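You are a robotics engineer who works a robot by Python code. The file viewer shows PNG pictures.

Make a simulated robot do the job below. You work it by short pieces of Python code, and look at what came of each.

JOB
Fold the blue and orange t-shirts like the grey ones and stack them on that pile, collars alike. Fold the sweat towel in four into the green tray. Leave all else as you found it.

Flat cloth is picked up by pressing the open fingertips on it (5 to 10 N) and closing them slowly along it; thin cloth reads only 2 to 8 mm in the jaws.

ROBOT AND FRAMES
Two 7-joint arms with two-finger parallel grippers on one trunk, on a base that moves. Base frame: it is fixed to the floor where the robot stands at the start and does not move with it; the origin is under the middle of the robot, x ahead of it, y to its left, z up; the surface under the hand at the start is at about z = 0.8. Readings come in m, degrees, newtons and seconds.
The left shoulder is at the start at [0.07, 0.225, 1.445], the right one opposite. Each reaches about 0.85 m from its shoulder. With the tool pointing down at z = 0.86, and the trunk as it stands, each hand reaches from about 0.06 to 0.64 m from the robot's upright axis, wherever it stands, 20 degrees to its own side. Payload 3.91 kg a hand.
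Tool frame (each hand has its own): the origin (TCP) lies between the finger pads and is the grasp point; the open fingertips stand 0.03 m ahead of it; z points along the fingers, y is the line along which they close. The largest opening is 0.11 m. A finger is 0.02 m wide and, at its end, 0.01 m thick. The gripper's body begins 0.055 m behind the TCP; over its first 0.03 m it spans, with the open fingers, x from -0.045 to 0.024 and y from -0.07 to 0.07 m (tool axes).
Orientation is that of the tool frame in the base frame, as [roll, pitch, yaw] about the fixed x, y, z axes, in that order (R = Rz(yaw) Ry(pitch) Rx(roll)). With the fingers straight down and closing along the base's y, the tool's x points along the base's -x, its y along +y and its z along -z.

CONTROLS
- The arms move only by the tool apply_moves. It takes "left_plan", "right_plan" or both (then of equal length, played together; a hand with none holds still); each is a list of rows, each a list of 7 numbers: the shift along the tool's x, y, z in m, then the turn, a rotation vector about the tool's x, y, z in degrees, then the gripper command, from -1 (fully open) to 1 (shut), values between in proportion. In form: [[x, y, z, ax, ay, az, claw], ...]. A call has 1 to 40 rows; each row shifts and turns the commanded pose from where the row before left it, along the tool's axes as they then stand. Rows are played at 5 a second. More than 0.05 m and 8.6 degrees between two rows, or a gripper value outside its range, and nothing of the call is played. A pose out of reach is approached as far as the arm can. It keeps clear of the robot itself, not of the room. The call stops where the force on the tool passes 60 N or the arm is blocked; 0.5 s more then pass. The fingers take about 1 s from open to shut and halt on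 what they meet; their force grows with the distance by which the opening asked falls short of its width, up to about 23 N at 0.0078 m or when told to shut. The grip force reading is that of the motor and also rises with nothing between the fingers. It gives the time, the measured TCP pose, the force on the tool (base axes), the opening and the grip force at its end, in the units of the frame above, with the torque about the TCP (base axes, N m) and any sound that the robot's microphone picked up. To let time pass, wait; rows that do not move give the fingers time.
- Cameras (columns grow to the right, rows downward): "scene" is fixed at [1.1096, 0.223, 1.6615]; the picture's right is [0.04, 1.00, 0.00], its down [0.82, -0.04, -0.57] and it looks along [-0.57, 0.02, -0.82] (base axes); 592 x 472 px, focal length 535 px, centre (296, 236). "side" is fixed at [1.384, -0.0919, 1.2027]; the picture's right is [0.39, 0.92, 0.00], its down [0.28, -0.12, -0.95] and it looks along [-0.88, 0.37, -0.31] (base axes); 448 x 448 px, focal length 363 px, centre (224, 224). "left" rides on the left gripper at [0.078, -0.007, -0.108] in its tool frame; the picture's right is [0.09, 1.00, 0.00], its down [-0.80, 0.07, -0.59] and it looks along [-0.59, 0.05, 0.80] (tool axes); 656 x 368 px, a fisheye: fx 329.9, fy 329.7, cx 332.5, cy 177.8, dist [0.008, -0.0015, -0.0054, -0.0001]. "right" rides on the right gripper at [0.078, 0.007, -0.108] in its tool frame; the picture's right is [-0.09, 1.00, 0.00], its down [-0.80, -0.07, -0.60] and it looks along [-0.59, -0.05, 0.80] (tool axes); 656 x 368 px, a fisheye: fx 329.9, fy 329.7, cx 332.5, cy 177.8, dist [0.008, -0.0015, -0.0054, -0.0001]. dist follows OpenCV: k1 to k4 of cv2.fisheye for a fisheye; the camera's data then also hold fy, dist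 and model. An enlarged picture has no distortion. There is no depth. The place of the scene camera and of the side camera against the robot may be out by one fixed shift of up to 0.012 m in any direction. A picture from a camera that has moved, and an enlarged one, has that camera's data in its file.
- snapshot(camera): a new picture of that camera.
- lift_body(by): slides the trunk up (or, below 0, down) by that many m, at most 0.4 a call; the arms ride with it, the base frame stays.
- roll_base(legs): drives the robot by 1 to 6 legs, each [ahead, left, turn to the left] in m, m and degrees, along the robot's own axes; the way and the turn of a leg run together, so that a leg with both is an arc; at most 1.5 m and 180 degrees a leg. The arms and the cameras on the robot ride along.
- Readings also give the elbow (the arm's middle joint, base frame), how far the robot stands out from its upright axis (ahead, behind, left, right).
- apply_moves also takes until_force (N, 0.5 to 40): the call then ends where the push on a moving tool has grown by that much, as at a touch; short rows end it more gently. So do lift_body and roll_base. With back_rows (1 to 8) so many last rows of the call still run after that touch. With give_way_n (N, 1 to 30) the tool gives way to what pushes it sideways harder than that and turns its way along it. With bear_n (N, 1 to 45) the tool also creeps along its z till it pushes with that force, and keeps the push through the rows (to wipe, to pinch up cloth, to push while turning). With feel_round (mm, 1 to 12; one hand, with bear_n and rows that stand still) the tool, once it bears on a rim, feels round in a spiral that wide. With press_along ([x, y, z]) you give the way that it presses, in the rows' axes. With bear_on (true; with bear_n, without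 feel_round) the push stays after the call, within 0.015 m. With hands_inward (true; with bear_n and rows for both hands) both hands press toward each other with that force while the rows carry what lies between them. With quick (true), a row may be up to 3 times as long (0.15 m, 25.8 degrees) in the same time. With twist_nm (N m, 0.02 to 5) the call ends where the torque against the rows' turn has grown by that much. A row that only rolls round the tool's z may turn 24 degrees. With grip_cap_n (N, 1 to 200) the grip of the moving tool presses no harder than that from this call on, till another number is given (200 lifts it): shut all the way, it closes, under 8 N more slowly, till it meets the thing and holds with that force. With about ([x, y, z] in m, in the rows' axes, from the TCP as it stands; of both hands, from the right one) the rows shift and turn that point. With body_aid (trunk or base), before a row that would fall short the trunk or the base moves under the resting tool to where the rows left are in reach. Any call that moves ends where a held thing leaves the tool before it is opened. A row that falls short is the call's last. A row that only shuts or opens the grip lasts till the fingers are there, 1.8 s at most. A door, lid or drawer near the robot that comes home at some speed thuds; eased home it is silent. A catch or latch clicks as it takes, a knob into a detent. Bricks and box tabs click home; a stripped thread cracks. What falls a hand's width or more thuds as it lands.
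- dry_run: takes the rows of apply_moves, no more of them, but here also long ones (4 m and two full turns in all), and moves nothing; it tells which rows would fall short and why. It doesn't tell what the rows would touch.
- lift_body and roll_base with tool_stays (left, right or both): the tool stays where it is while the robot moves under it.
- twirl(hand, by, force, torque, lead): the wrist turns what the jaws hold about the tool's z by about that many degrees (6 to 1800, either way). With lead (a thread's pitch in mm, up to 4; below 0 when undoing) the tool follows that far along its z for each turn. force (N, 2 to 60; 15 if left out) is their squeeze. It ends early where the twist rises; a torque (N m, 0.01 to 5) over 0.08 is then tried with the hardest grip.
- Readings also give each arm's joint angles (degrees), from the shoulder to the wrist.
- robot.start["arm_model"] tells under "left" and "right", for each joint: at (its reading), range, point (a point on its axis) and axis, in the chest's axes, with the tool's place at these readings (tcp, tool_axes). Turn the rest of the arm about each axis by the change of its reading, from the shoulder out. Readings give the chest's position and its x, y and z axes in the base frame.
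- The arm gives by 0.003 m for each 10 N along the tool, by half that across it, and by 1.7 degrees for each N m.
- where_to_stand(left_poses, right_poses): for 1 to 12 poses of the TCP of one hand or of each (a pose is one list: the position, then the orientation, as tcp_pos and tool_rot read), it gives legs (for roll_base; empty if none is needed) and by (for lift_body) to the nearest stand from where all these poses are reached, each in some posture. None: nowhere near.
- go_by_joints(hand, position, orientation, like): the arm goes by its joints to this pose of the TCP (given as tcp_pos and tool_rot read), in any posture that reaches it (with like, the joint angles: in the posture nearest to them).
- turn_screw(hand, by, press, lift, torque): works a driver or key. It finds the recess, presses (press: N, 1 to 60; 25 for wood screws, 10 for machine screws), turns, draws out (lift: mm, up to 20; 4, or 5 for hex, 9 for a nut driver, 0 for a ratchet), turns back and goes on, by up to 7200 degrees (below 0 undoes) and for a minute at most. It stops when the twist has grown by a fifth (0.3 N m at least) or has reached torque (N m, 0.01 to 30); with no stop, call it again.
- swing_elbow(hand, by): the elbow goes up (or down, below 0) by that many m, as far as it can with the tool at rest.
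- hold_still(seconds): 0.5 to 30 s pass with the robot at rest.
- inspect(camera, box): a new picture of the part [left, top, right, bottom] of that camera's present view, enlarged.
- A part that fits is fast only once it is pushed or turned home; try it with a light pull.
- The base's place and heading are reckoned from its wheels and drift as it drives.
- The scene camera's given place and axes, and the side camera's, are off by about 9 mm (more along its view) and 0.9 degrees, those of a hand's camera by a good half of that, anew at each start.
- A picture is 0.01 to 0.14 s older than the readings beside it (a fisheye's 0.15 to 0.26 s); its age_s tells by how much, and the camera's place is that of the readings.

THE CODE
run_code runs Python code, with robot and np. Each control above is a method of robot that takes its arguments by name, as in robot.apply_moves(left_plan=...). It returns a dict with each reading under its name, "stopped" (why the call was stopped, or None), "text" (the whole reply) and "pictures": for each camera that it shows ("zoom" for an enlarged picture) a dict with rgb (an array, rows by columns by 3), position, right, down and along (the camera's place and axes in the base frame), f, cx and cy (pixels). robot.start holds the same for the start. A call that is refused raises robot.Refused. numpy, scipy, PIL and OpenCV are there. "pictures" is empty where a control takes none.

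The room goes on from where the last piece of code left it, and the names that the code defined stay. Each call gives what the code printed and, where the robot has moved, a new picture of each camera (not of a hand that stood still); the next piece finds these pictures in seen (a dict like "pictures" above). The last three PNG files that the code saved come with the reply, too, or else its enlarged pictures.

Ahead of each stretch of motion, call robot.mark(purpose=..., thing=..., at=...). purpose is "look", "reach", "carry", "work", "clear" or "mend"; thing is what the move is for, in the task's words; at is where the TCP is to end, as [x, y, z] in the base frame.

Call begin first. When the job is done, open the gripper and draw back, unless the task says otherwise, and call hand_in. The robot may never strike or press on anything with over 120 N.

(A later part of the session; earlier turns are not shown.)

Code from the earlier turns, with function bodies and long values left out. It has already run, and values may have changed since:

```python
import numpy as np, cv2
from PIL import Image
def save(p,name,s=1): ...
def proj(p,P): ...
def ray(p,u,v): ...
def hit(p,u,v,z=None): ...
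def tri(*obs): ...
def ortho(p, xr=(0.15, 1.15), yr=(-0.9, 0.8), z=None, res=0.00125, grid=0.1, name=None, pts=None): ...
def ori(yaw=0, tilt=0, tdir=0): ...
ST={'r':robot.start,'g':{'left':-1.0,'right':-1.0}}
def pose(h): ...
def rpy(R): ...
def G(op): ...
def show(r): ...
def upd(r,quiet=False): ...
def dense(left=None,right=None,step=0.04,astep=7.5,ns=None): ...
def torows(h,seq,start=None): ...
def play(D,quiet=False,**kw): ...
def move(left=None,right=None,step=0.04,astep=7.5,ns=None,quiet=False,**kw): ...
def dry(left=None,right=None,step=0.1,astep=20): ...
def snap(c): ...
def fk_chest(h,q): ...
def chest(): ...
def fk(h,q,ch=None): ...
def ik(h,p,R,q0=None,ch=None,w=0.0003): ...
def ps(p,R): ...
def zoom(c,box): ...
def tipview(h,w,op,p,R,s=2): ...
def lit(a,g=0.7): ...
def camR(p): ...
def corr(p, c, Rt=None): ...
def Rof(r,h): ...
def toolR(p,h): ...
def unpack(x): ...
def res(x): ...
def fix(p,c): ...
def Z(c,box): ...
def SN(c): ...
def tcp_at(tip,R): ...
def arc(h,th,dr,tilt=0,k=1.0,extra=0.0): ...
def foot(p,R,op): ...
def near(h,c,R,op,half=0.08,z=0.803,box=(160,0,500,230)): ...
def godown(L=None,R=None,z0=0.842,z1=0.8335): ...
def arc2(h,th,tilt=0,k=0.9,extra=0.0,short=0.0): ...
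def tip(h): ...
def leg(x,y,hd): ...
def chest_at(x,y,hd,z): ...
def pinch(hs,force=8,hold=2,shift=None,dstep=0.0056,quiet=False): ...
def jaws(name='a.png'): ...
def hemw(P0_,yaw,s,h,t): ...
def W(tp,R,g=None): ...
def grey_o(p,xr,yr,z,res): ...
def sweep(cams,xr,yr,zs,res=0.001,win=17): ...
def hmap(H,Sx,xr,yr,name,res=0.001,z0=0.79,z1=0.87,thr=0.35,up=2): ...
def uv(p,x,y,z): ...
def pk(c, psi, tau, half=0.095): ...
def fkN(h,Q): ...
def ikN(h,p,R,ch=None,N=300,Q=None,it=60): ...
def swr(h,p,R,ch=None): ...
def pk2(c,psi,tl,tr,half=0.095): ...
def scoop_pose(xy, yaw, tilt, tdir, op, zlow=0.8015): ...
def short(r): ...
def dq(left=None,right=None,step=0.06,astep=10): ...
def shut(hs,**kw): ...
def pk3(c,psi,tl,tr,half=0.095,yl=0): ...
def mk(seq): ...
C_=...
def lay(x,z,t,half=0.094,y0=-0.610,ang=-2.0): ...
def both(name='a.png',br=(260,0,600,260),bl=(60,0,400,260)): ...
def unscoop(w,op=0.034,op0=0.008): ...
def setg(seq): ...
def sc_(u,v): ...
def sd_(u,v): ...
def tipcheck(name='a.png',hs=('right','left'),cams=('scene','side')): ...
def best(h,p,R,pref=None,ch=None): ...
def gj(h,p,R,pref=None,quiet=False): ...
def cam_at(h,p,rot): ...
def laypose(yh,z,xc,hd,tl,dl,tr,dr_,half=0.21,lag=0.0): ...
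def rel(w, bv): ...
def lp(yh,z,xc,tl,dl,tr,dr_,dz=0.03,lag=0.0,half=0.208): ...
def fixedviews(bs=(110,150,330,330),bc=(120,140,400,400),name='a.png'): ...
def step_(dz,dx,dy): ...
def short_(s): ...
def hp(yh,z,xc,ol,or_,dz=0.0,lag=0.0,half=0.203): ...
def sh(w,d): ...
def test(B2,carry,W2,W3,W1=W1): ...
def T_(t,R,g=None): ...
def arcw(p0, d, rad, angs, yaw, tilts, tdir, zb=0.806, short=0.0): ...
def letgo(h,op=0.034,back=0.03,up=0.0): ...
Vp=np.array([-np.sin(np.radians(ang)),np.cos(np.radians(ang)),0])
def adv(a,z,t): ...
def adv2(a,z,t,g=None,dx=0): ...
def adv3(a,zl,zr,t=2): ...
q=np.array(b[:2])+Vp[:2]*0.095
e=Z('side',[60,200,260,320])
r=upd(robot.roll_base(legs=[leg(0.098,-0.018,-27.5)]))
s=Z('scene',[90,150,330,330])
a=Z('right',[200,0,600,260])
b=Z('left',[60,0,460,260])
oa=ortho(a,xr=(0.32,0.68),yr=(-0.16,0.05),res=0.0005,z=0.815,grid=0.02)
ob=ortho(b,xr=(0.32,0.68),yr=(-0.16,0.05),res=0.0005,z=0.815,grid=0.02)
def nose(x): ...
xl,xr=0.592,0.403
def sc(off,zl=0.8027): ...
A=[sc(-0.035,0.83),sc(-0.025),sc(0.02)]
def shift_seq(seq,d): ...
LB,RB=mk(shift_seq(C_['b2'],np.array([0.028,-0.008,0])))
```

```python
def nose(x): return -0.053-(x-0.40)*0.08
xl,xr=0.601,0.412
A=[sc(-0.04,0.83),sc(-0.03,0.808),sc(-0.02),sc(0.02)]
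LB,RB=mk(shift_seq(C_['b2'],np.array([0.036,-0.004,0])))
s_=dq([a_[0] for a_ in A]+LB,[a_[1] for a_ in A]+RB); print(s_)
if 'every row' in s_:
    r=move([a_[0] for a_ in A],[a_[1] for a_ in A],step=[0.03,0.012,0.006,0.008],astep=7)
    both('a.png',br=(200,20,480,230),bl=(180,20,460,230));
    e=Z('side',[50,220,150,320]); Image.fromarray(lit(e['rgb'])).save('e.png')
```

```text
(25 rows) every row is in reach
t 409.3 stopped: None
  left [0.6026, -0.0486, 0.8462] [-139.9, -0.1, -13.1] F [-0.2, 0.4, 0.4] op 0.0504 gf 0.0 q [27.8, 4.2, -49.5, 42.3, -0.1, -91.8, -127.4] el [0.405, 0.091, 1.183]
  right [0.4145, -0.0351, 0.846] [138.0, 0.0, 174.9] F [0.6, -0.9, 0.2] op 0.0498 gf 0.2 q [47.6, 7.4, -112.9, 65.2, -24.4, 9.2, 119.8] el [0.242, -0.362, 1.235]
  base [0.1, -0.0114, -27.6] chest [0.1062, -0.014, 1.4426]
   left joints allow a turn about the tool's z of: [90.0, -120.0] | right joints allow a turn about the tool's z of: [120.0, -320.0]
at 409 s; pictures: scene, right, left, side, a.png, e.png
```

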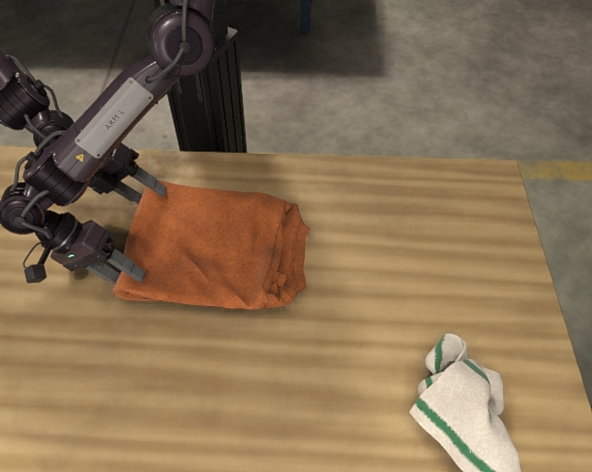

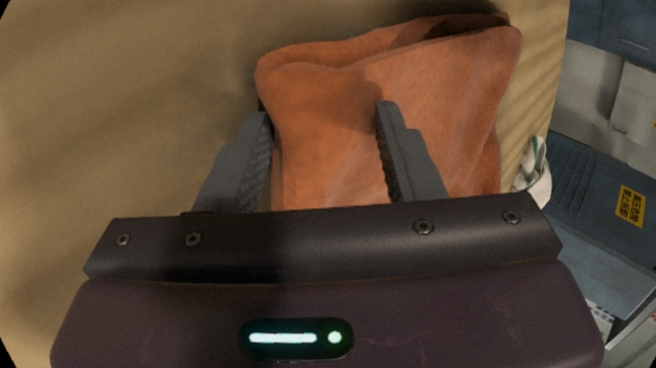

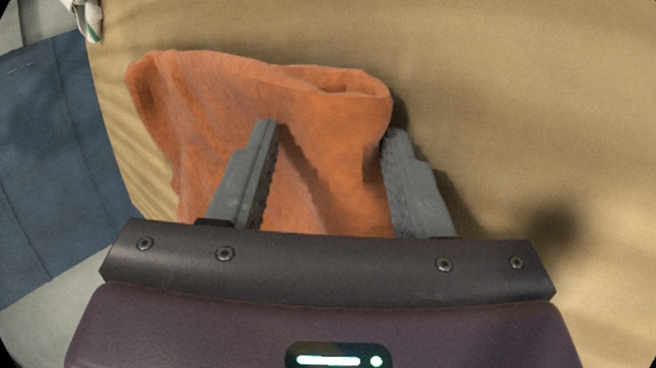

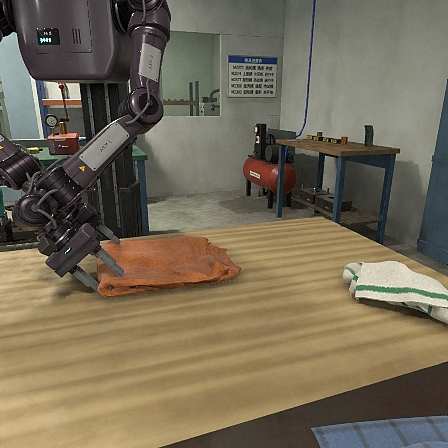

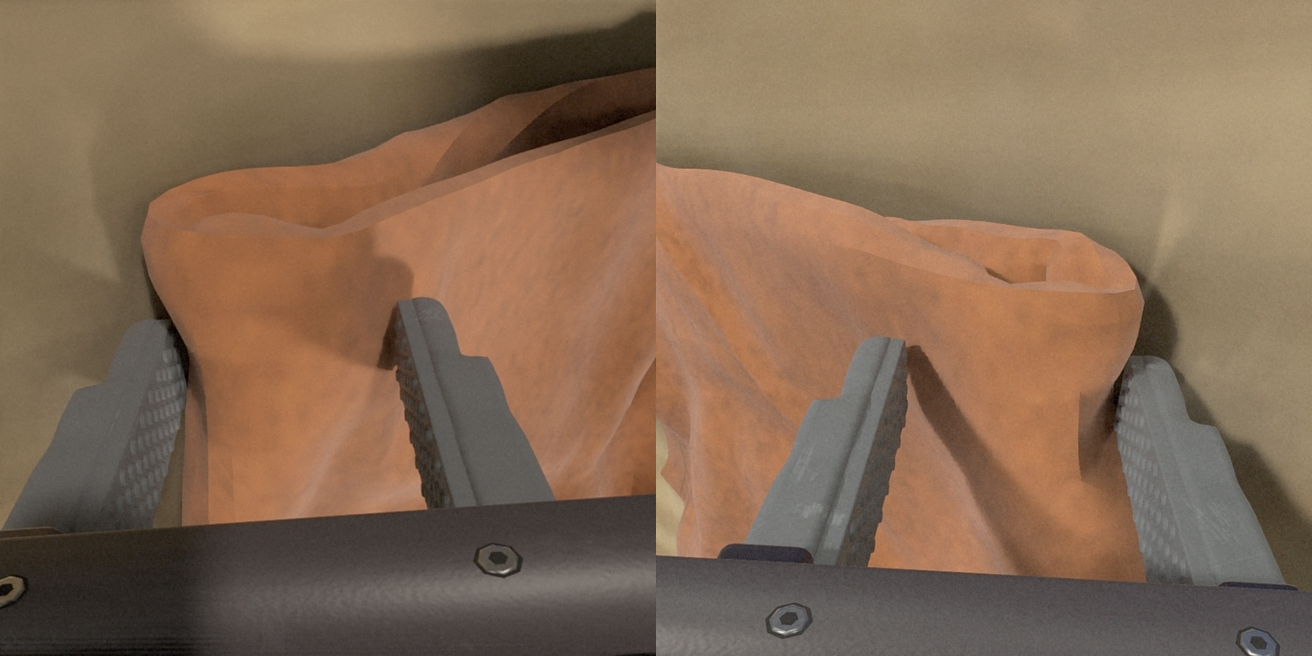

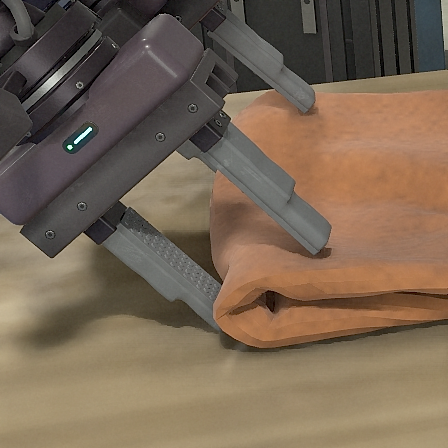

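```python
r=shut(['left','right'])
robot.mark(purpose='carry',thing='folded orange t-shirt to the pile',at=[0.28,-0.52,0.90])
r=move(LB[:1],RB[:1],step=0.015,astep=6)
both('a.png',br=(200,20,480,230),bl=(180,20,460,230));
e=Z('side',[50,200,170,320]); Image.fromarray(lit(e['rgb'])).save('e.png')
```

```text
t 411.5 stopped: None
  left [0.6029, -0.0491, 0.8466] [-139.8, 0.1, -13.0] F [0.3, 1.2, 2.7] op 0.0086 gf 16.7 q [28.0, 4.0, -49.4, 41.8, -0.4, -91.9, -127.3] el [0.405, 0.09, 1.184]
  right [0.4142, -0.0349, 0.8469] [137.9, 0.1, 174.8] F [-0.2, 0.5, -0.1] op 0.0086 gf 15.9 q [47.5, 7.6, -112.7, 65.5, -24.4, 9.0, 119.6] el [0.241, -0.363, 1.235]
  base [0.1, -0.0113, -27.6] chest [0.1062, -0.0144, 1.4426]
   left joints allow a turn about the tool's z of: [90.0, -120.0] | right joints allow a turn about the tool's z of: [120.0, -320.0]
t 412.9 stopped: None
  left [0.599, -0.0315, 0.8883] [-158.3, -0.4, -9.7] F [0.2, 1.2, 0.9] op 0.0084 gf 15.7 q [11.4, 12.4, -28.1, 73.8, -4.5, -92.8, -133.4] el [0.36, 0.169, 1.157]
  right [0.4106, -0.0285, 0.8873] [158.0, 0.4, 176.8] F [1.5, 0.8, -0.6] op 0.0084 gf 15.8 q [56.1, 1.9, -113.1, 76.8, -41.2, -13.0, 133.7] el [0.281, -0.35, 1.269]
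  base [0.1, -0.0113, -27.6] chest [0.1064, -0.0138, 1.4429]
   left joints allow a turn about the tool's z of: [130.0, -160.0] | right joints allow a turn about the tool's z of: [120.0, -330.0]
at 413 s; pictures: scene, right, left, side, a.png, e.png
```

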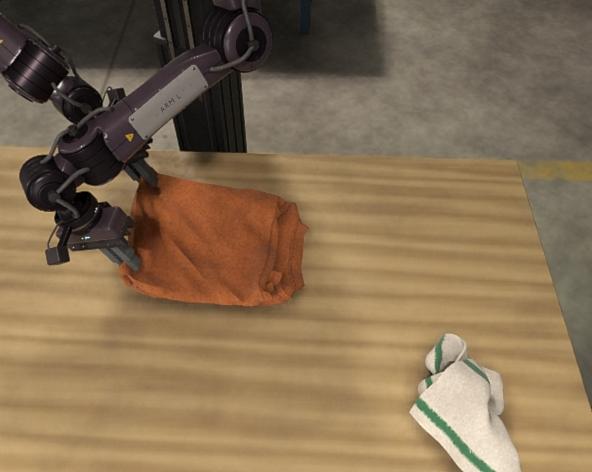

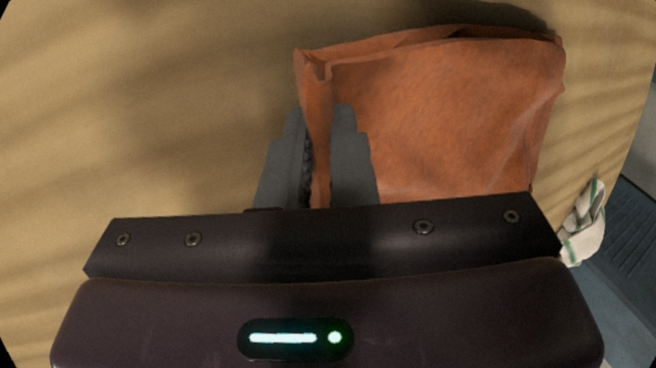

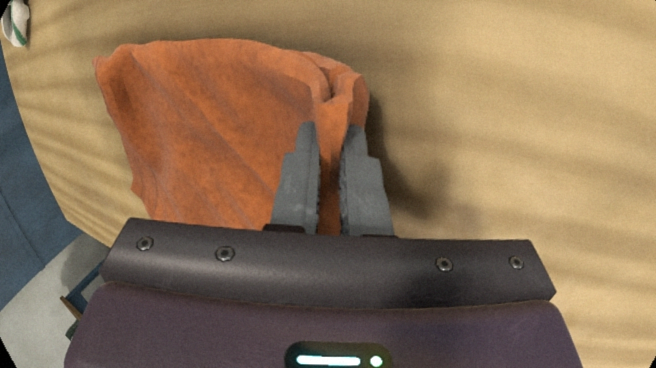

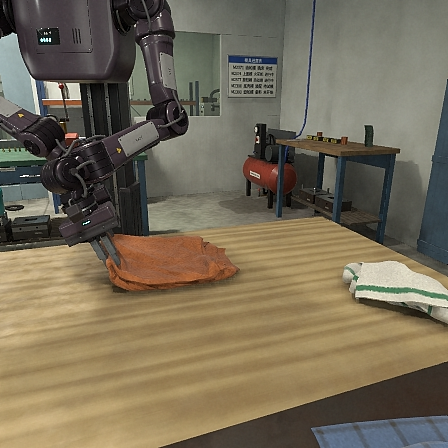

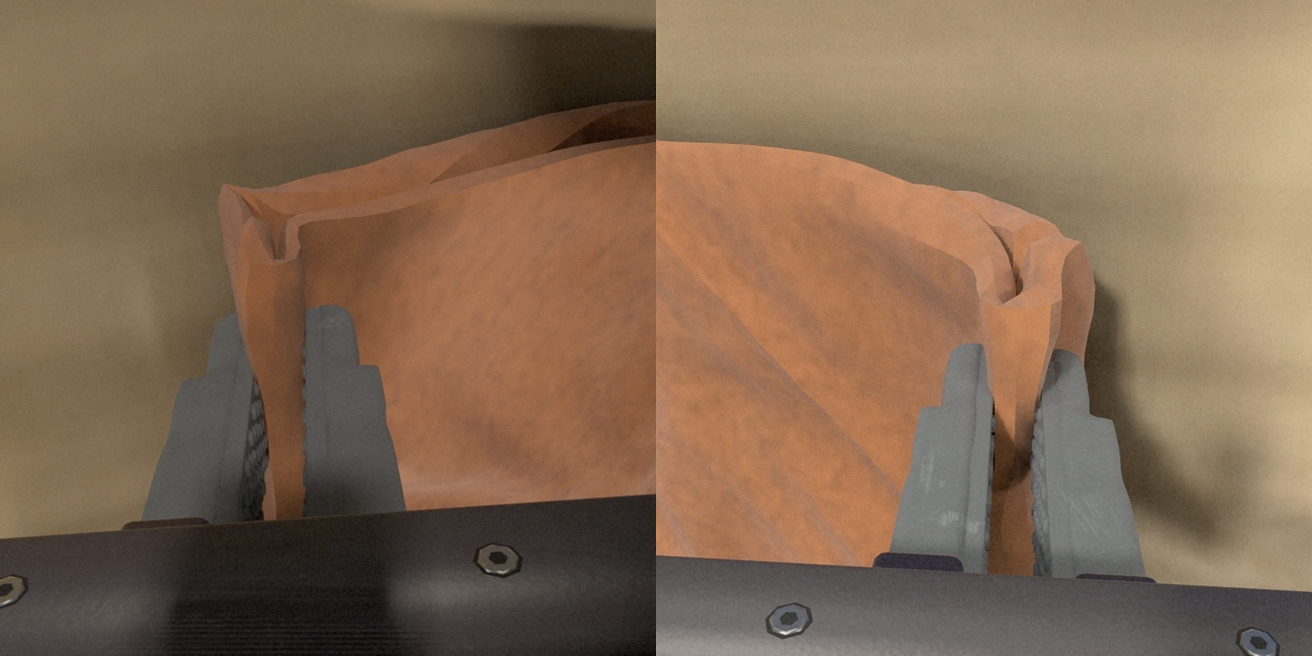

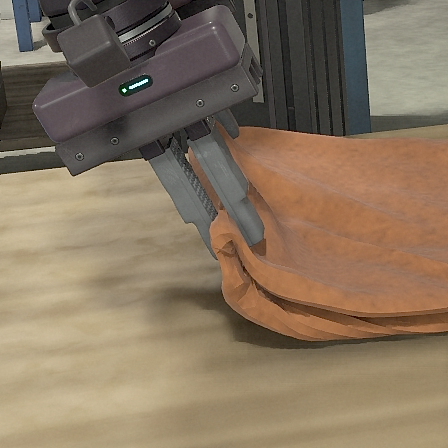

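```python
seq=shift_seq(C_['b2'],np.array([0.036,-0.004,0]))
seq[-2]=((0.636,-0.084,1.175),)+seq[-2][1:]; seq[-1]=((0.666,-0.21,1.245),)+seq[-1][1:]
LB,RB=mk(seq)
s_=dq(LB[1:],RB[1:]); print(s_)
if 'every row' in s_:
    r=move(LB[1:],RB[1:],step=0.025,astep=6); print(tip('left'),tip('right'))
    e=Z('side',[0,100,240,340]); Image.fromarray(lit(e['rgb'])).resize((896,896)).save('e.png')
```

```text
(14 rows) every row is in reach
t 419.9 stopped: None
  left [0.6954, -0.119, 1.2669] [138.0, -2.6, 59.5] F [0.6, 0.7, 0.8] op 0.0082 gf 15.4 q [21.1, 9.4, -17.7, 117.4, 26.6, -94.8, -100.6] el [0.398, 0.136, 1.174]
  right [0.6029, -0.2831, 1.267] [-138.2, 2.3, -120.7] F [0.2, 0.3, 0.1] op 0.0082 gf 14.9 q [119.2, 10.9, -116.2, 101.4, -64.6, -17.9, 93.4] el [0.276, -0.401, 1.582]
  base [0.1, -0.0113, -27.6] chest [0.1072, -0.0149, 1.4439]
   left joints allow a turn about the tool's z of: [120.0, -70.0] | right joints allow a turn about the tool's z of: [90.0, -280.0]
[ 0.7132 -0.1283  1.2446] [ 0.6206 -0.2925  1.2447]
at 420 s; pictures: scene, right, left, side, e.png
```

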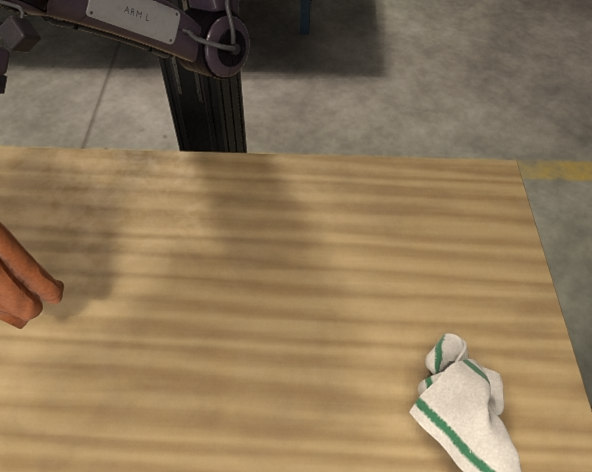

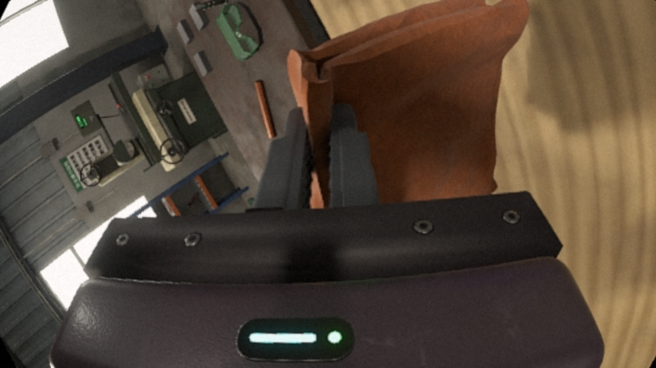

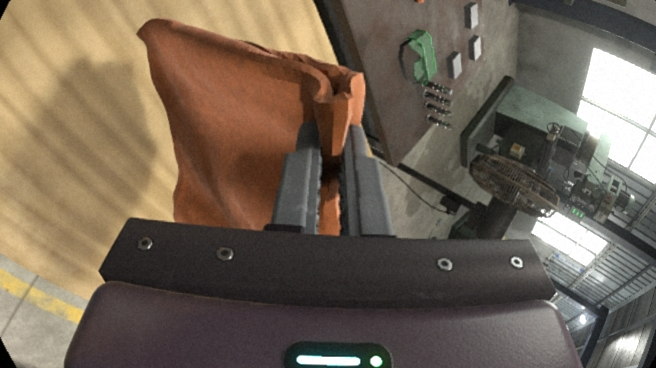

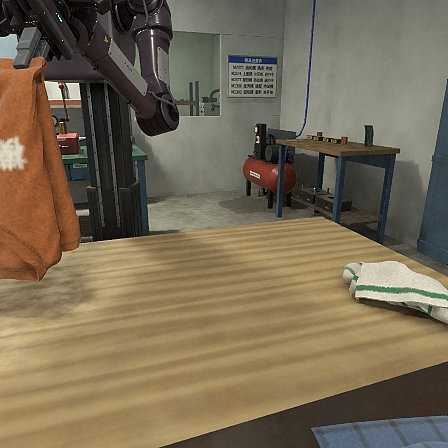

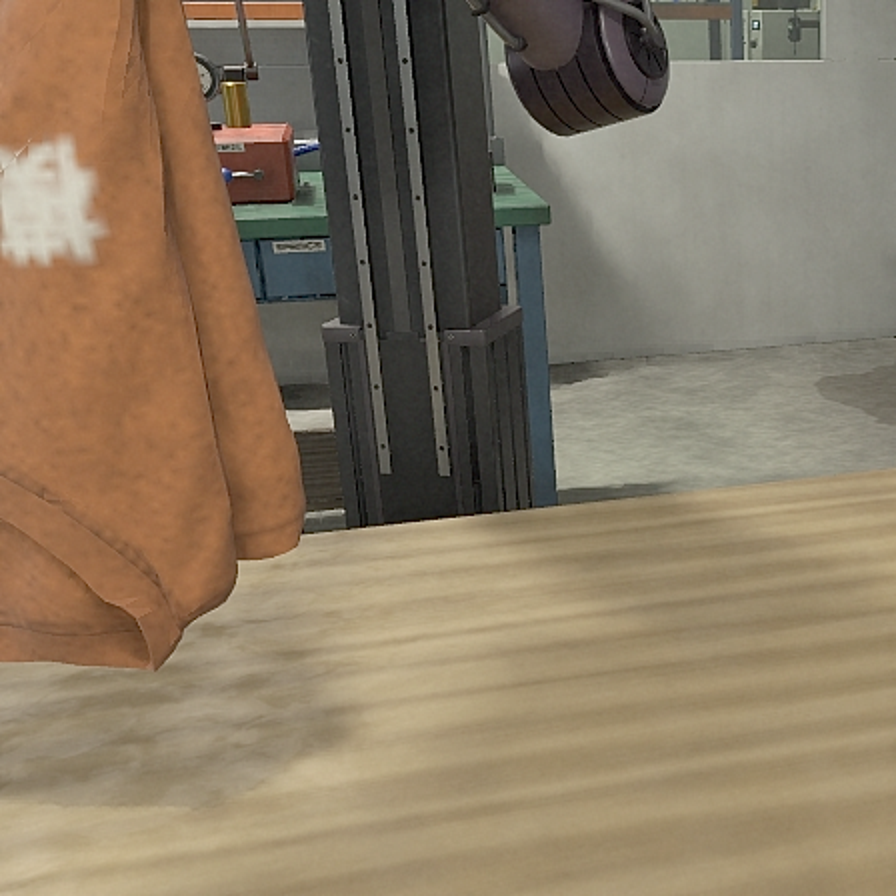

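```python
ke=e['rgb'].shape[1]/896; s=Z('scene',[0,220,100,340]); Image.fromarray(lit(s['rgb'])).save('o.png')
sf=SN('scene')
print('collar tip',tri((e,155*ke,668*ke),(sf,20,327))); print('hem corner',tri((e,295*ke,548*ke),(sf,60,300)))
```

```text
collar tip (array([ 0.7395, -0.1645,  0.9219]), [0.0027939932321308235, 0.002793993232130759])
hem corner (array([ 0.7161, -0.0985,  0.9607]), [0.0013812677873538935, 0.0013812677873537627])
at 421 s; pictures: o.png
```

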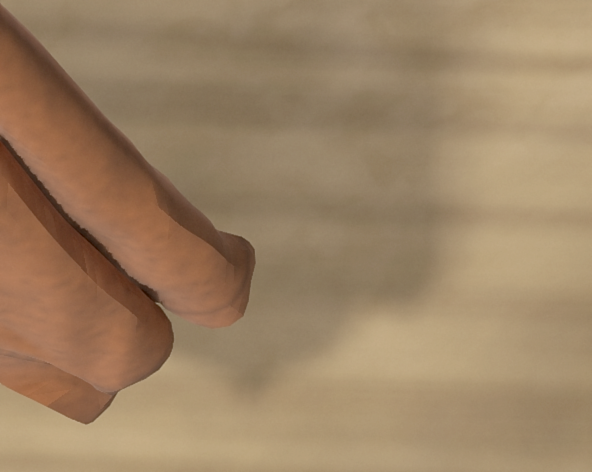

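```python
r=upd(robot.roll_base(legs=[leg(-0.12,-0.625,-2)])); print(tip('left'),tip('right'))
a=Z('right',[0,0,656,368]); b=Z('left',[0,0,656,368])
Image.fromarray(lit(np.hstack([a['rgb'],b['rgb']]))).save('a.png')
oa=ortho(a,xr=(0.2,0.8),yr=(-0.9,-0.35),res=0.001,z=0.85,grid=0.05); ob=ortho(b,xr=(0.2,0.8),yr=(-0.9,-0.35),res=0.001,z=0.85,grid=0.05)
Image.fromarray(lit(np.hstack([oa,ob]))).save('o.png')
```

```text
t 425.3 stopped: None
  left [0.4565, -0.4705, 1.2667] [138.2, -2.4, 85.5] F [0.1, 0.1, 1.8] op 0.0082 gf 15.2 q [21.2, 9.2, -17.5, 117.2, 26.5, -94.9, -100.8] el [0.077, -0.376, 1.174]
  right [0.4451, -0.6583, 1.267] [-138.1, 2.3, -94.5] F [0.1, -0.9, 0.9] op 0.0082 gf 14.6 q [119.2, 10.9, -116.2, 101.4, -64.6, -17.9, 93.4] el [0.204, -0.91, 1.582]
  base [-0.1242, -0.6384, -1.3] chest [-0.118, -0.636, 1.4439]
[ 0.4765 -0.4711  1.2444] [ 0.4651 -0.659   1.2447]
at 426 s; pictures: scene, right, left, side, a.png, o.png
```

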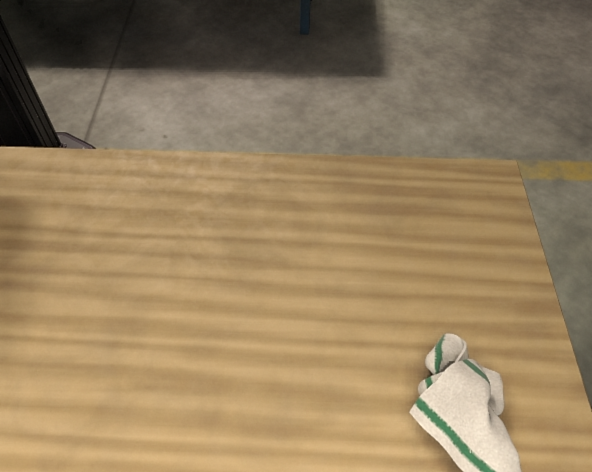

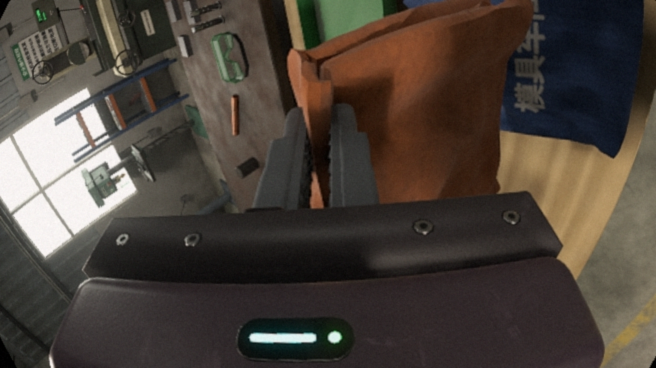

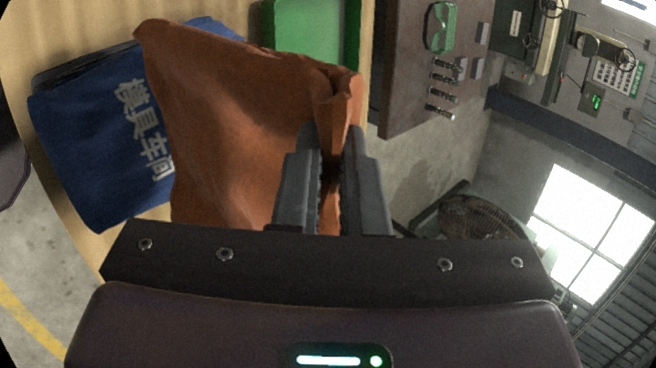

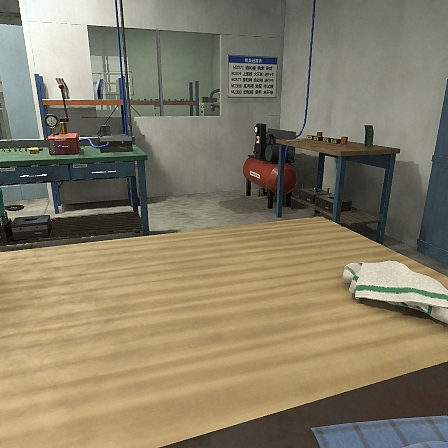

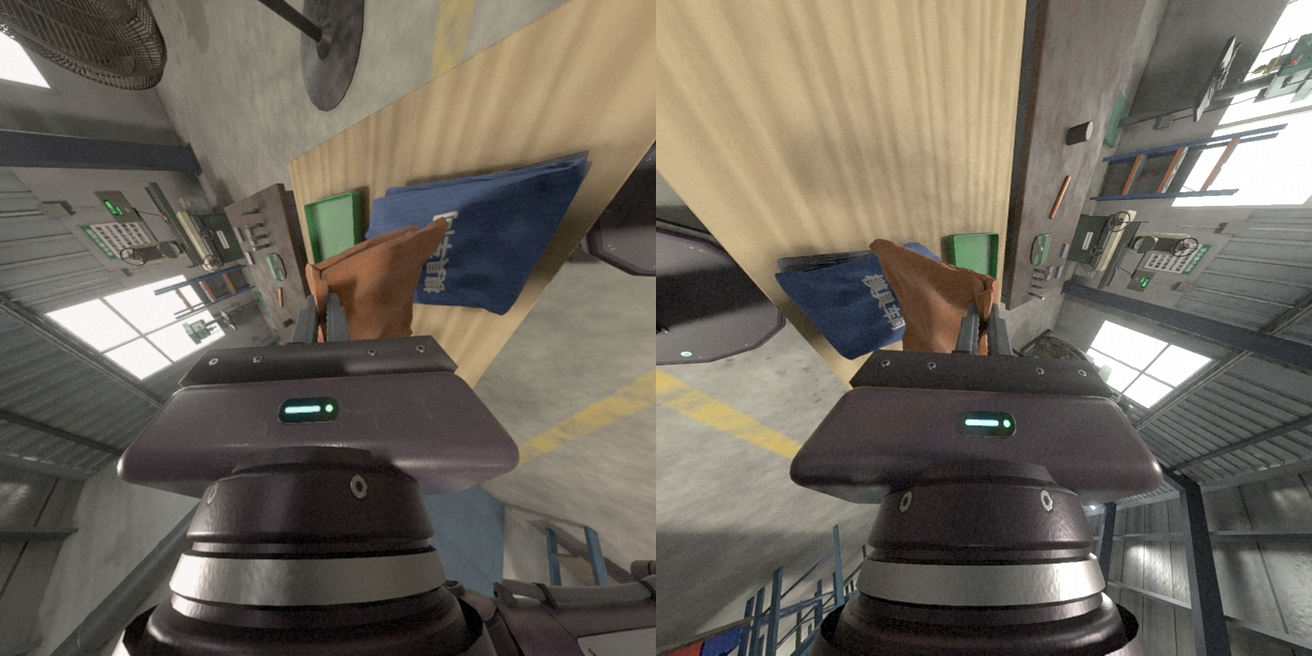

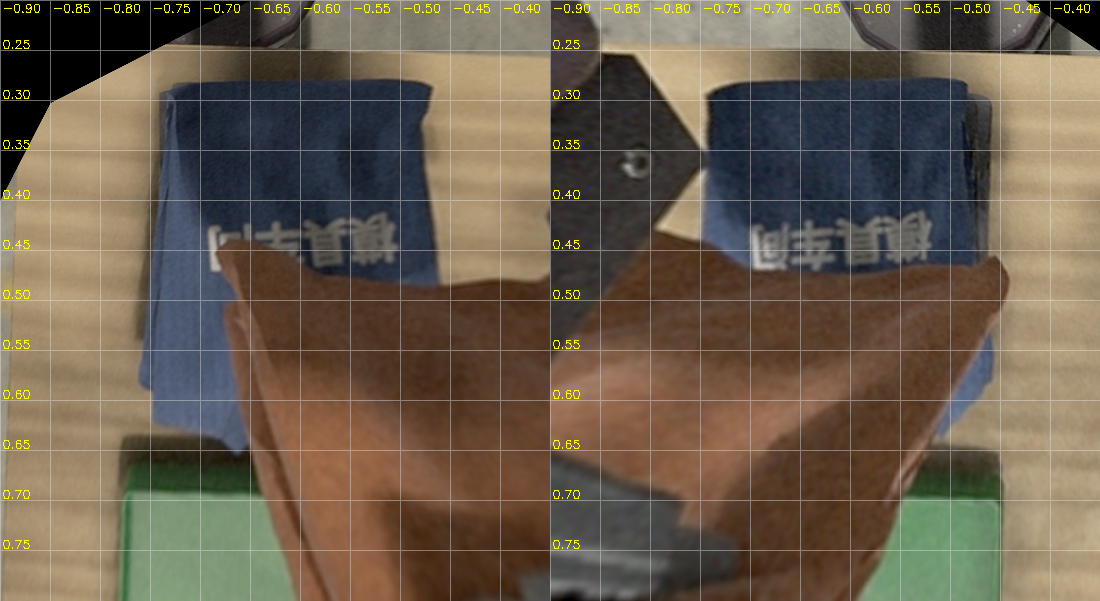

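```python
def ly(x,z,t): return lay(x,z,t,half=0.094,y0=-0.604,ang=-1.0)
P1=[ly(0.56,1.24,42),ly(0.63,1.215,42),ly(0.632,1.185,42),ly(0.61,1.158,42),ly(0.555,1.135,42)]
P2=[ly(0.49,1.098,42),ly(0.425,1.045,44),ly(0.37,0.98,48),ly(0.33,0.922,52),ly(0.305,0.886,54)]
s_=dq([p[0] for p in P1+P2],[p[1] for p in P1+P2]); print(s_)
if 'every row' in s_:
    r=move([p[0] for p in P1],[p[1] for p in P1],step=[0.025,0.02,0.012,0.012,0.012],astep=6); print(tip('left'),tip('right'))
    a=Z('right',[260,0,656,260]); b=Z('left',[0,0,400,260]); Image.fromarray(lit(np.hstack([a['rgb'],b['rgb']]))).save('a.png')
```

```text
(16 rows) every row is in reach
t 432.7 stopped: None
  left [0.5368, -0.5145, 1.156] [137.8, -2.1, 86.8] F [-0.1, -0.8, 1.0] op 0.0082 gf 14.6 q [22.0, -0.9, -17.1, 92.2, 22.7, -71.6, -98.6] el [0.081, -0.428, 1.174]
  right [0.5328, -0.7038, 1.1571] [-138.1, 0.2, -91.2] F [1.0, 1.7, 0.4] op 0.0082 gf 15.3 q [102.8, 13.1, -123.8, 82.7, -46.1, -23.6, 69.1] el [0.23, -0.923, 1.499]
  base [-0.1242, -0.6385, -1.3] chest [-0.1176, -0.6382, 1.4441]
   left joints allow a turn about the tool's z of: [240.0, -30.0] | right joints allow a turn about the tool's z of: [270.0, -260.0]
[ 0.557  -0.5148  1.1338] [ 0.5528 -0.7041  1.1348]
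at 433 s; pictures: scene, right, left, side, a.png
```

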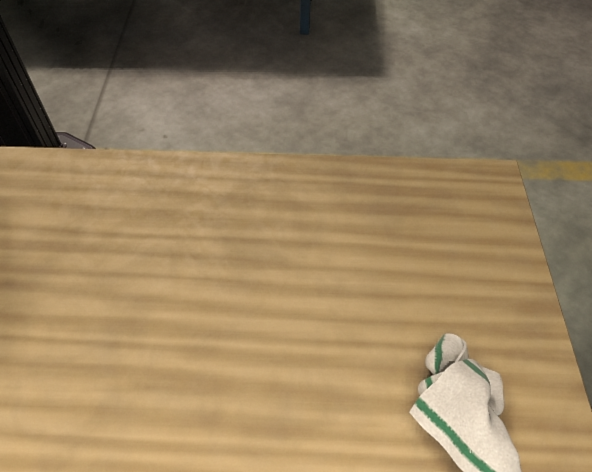

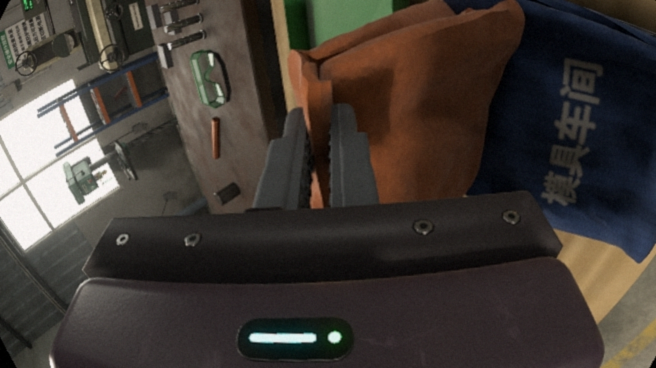

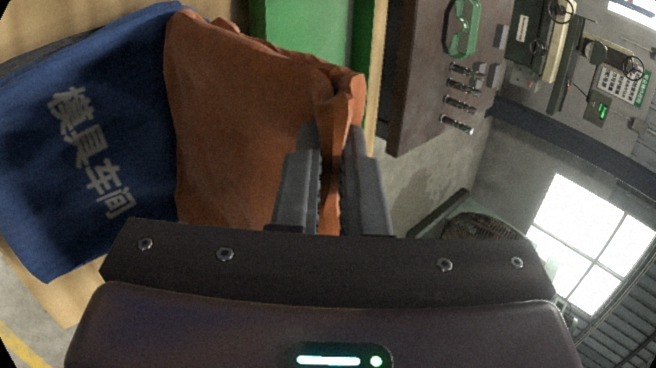

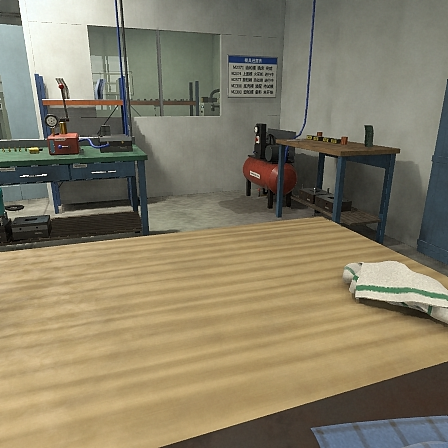

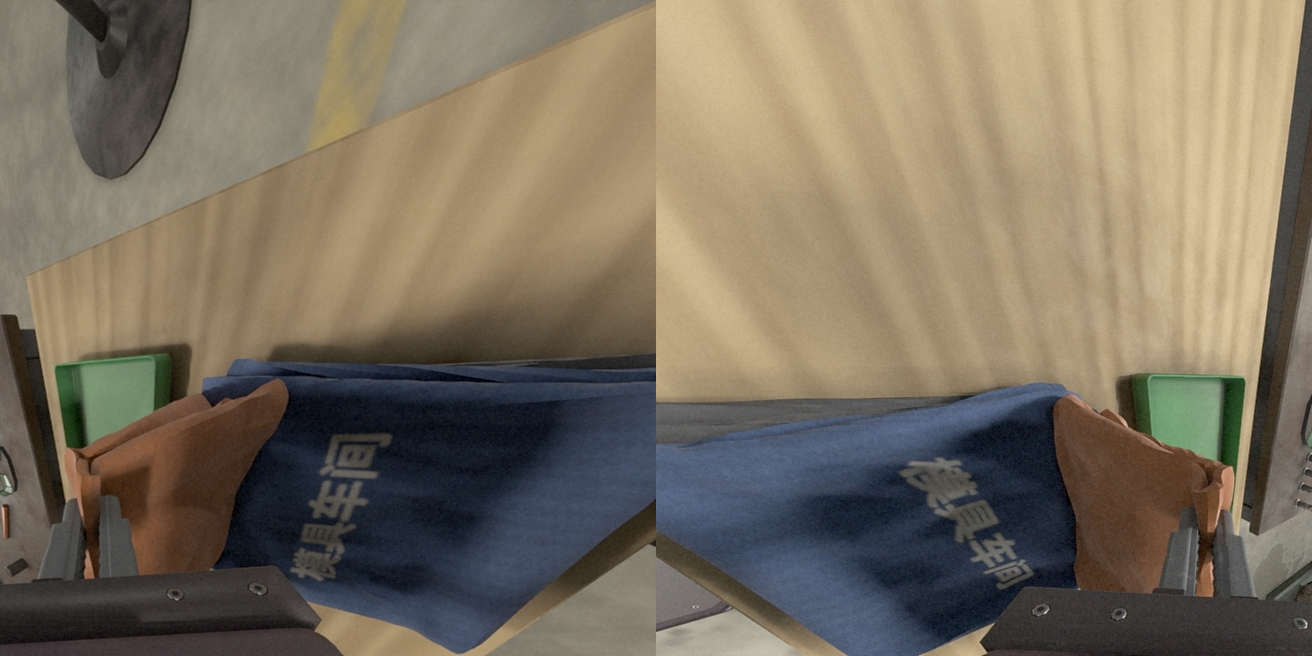

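```python
for z in (0.86,0.88): print(z,'right corner',hit(a,281,383,z),'left corner',hit(b,405,402,z),'collar half r',hit(a,203,396,z),'l',hit(b,455,412,z))
a=Z('right',[420,0,600,180]); b=Z('left',[100,0,280,180]); Image.fromarray(lit(np.hstack([a['rgb'],b['rgb']]),0.6)).save('a.png')
```

```text
0.86 right corner [ 0.5286 -0.7382  0.86  ] left corner [ 0.5718 -0.4752  0.86  ] collar half r [ 0.613  -0.7283  0.86  ] l [ 0.6314 -0.4908  0.86  ]
0.88 right corner [ 0.5243 -0.7402  0.88  ] left corner [ 0.566 -0.473  0.88 ] collar half r [ 0.6042 -0.7308  0.88  ] l [ 0.6224 -0.4877  0.88  ]
at 434 s; pictures: a.png
```

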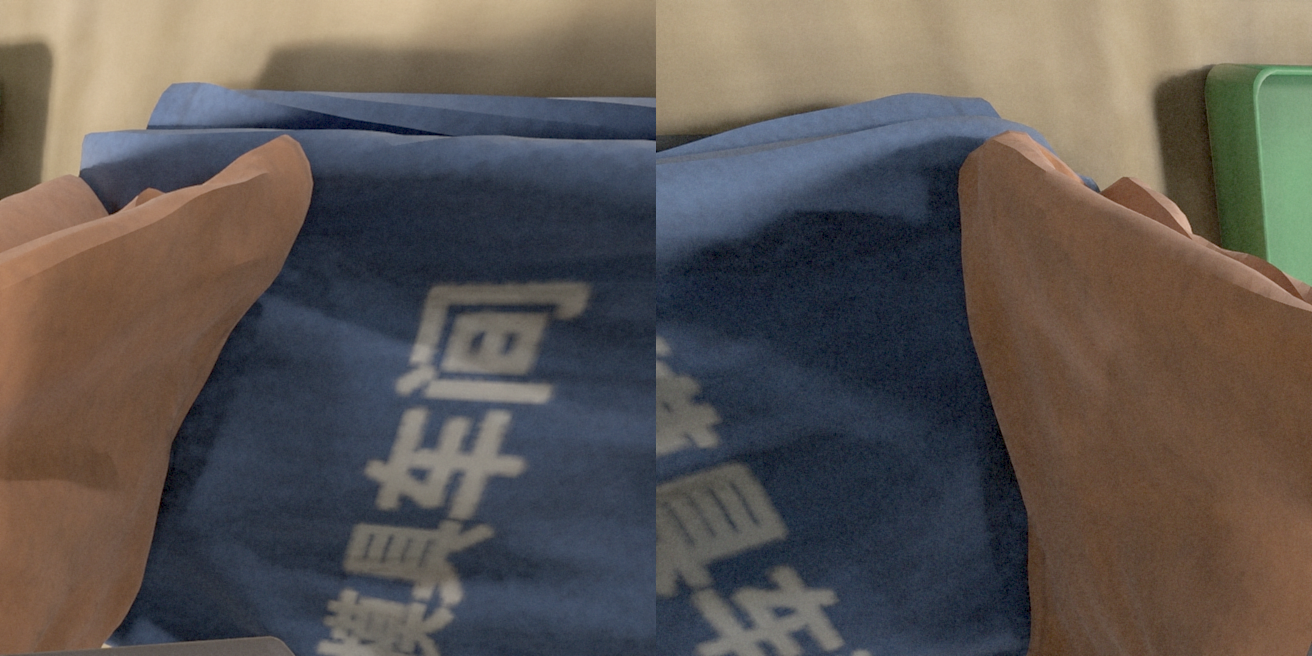

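```python
P2=[ly(0.515,1.112,42),ly(0.47,1.08,42),ly(0.42,1.04,44),ly(0.37,0.982,48),ly(0.335,0.928,51),ly(0.315,0.895,53)]
r=move([p[0] for p in P2],[p[1] for p in P2],step=0.014,astep=6); print(tip('left'),tip('right'))
a=Z('right',[100,0,556,260]); b=Z('left',[100,0,556,260]); Image.fromarray(lit(np.hstack([a['rgb'],b['rgb']]))).save('a.png')
oa=ortho(a,xr=(0.2,0.8),yr=(-0.9,-0.35),res=0.001,z=0.875,grid=0.05); ob=ortho(b,xr=(0.2,0.8),yr=(-0.9,-0.35),res=0.001,z=0.875,grid=0.05)
Image.fromarray(lit(np.hstack([oa,ob]))).save('o.png')
```

```text
t 439.8 stopped: None
  left [0.2915, -0.5097, 0.9139] [127.3, -2.5, 87.1] F [1.0, -0.3, 2.9] op 0.0082 gf 15.6 q [-25.7, 8.9, -25.5, 97.4, 24.7, -18.0, -87.0] el [-0.161, -0.374, 1.168]
  right [0.2897, -0.6989, 0.9127] [-126.9, -0.1, -90.9] F [1.4, 0.4, 3.3] op 0.0082 gf 14.5 q [69.8, 1.5, -145.2, 90.3, -29.2, -73.6, 83.9] el [0.216, -0.868, 1.325]
  base [-0.1242, -0.6385, -1.3] chest [-0.1207, -0.6377, 1.4443]
   left joints allow a turn about the tool's z of: [170.0, -60.0] | right joints allow a turn about the tool's z of: [270.0, -260.0]
[ 0.3154 -0.5101  0.8957] [ 0.3137 -0.6993  0.8947]
at 440 s; pictures: scene, right, left, side, a.png, o.png
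```

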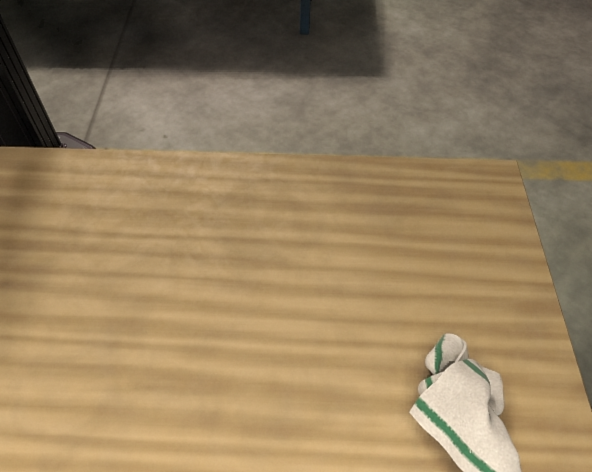

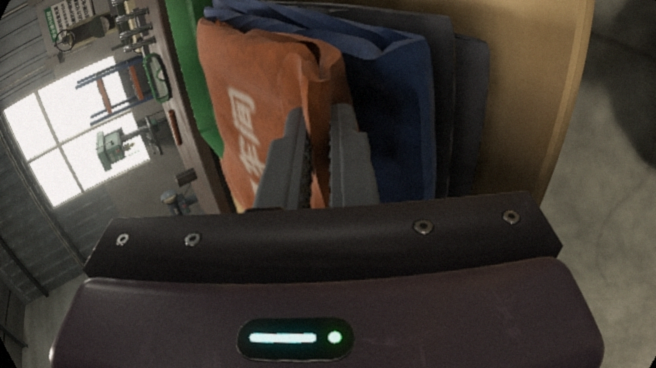

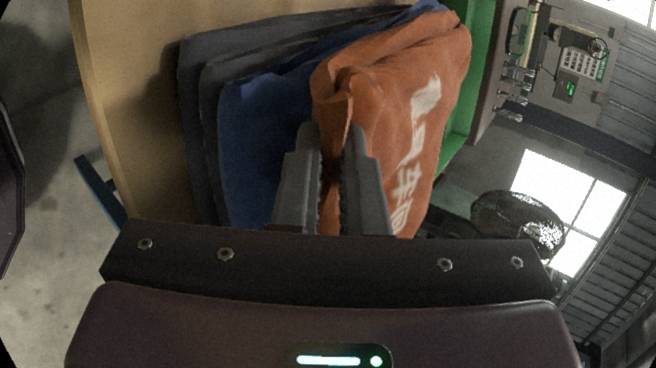

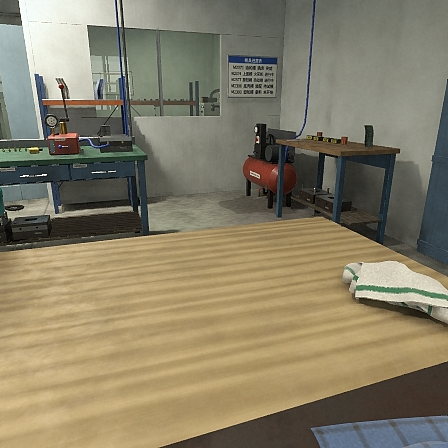

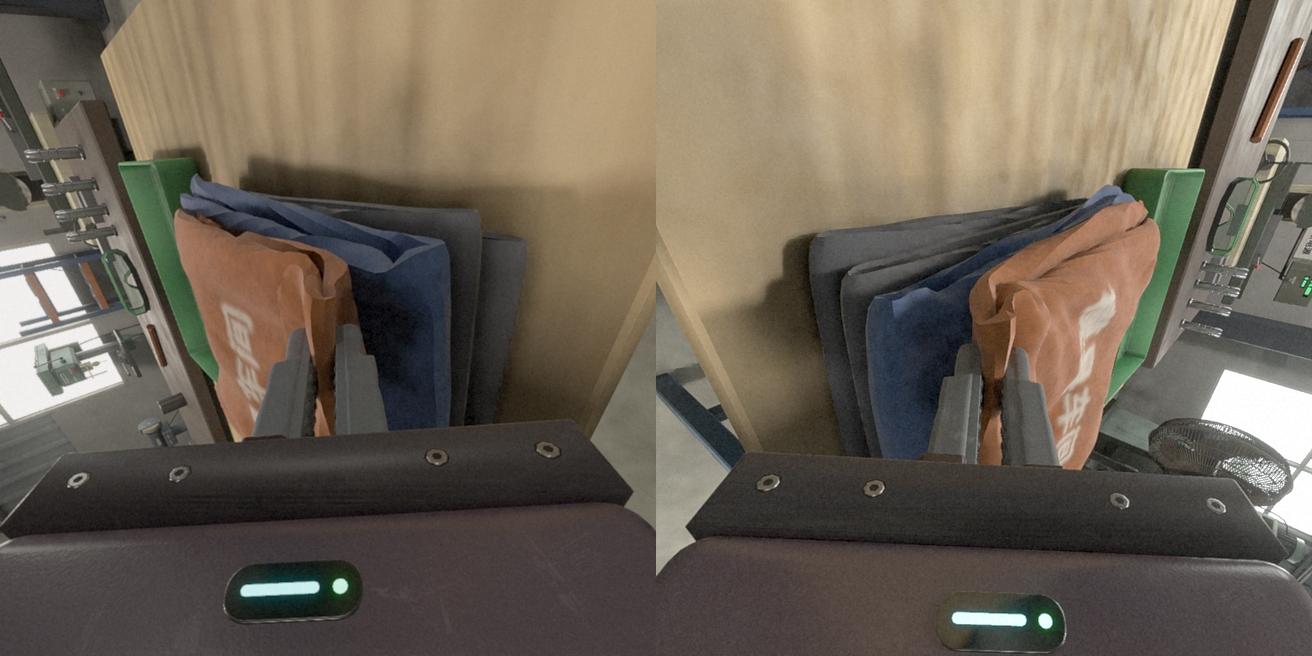

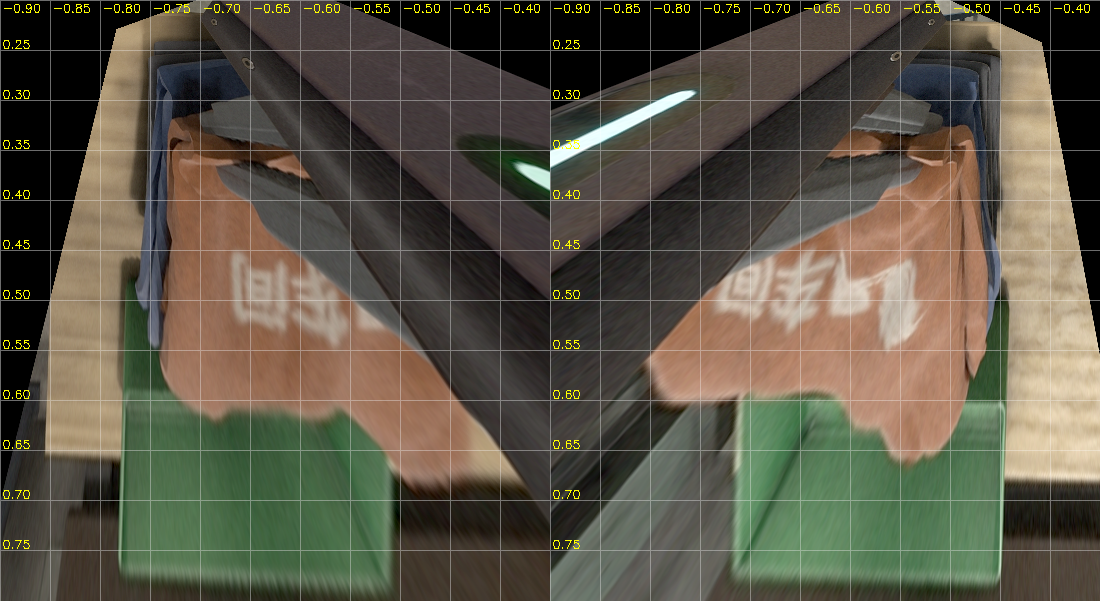

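```python
w=ly(0.291,0.884,54)
r=move([w[0]],[w[1]],step=0.009,quiet=True); print(r['stopped'],ST['r']['left_contact_force'],ST['r']['right_contact_force'])
robot.mark(purpose='clear',thing='folded orange t-shirt',at=[0.27,-0.51,1.07])
UL=unscoop(w[0]); UR=unscoop(w[1])
EL=(np.array([0.27,-0.47,1.08]),ori(-92,30,0),G(0.044)); ER=(np.array([0.27,-0.74,1.08]),ori(89,30,0),G(0.044))
s_=dq(UL+[EL],UR+[ER]); print(s_)
if 'every row' in s_:
    r=move(UL+[EL],UR+[ER],step=[0.02,0.01,0.01,0.014,0.025,0.035],ns=[2,1,1,0,0,0]); print(r['text'][-200:])
    a=Z('right',[100,0,556,260]); b=Z('left',[100,0,556,260]); Image.fromarray(lit(np.hstack([a['rgb'],b['rgb']]))).save('a.png')
    oa=ortho(a,xr=(0.2,0.8),yr=(-0.9,-0.35),res=0.001,z=0.885,grid=0.05); ob=ortho(b,xr=(0.2,0.8),yr=(-0.9,-0.35),res=0.001,z=0.885,grid=0.05)
    Image.fromarray(lit(np.hstack([oa,ob]))).save('o.png')
```

```text
None [1.3, 0.1, 2.9] [2.8, 0.9, 1.1]
(8 rows) every row is in reach
t 446.0 stopped: None
  left [0.2713, -0.47, 1.0791] [149.9, -0.7, 88.1] F [0.1, 1.2, 1.5] op 0.0441 gf 0.0 q [-19.6, 17.3, -27.6, 131.6, 49.5, -75.6, -108.9] el [-0.128, -0.333, 1.166]
  right [0.2716, -0.7394, 1.0783] [-149.9, 0.6, -90.8] F [0.4, -0.6, 1.8] op 0.0441 gf 0.1 q [62.8, 36.7, -89.8, 122.2, -81.7, -56.9, 80.3] el [0.161, -1.033, 1.329]
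  base [-0.1242, -0.6385, -1.3] chest [-0.1205, -0.6382, 1.444]
   left joints allow a turn about the tool's z of: [210.0, -80.0] | right joints allow a turn about the tool's z of: [90.0, -280.0]
 y, heading: [-0.1242, -0.6385, -1.3]
stands out: [0.44, 0.26, 0.38, 0.45]
chest position: [-0.1205, -0.6382, 1.444]
chest axes: [[0.9997, -0.0231, -0.0027], [0.0231, 0.9997, 0.0], [0.0027, 0.0, 1.0]]
at 446 s; pictures: scene, right, left, side, a.png, o.png
```

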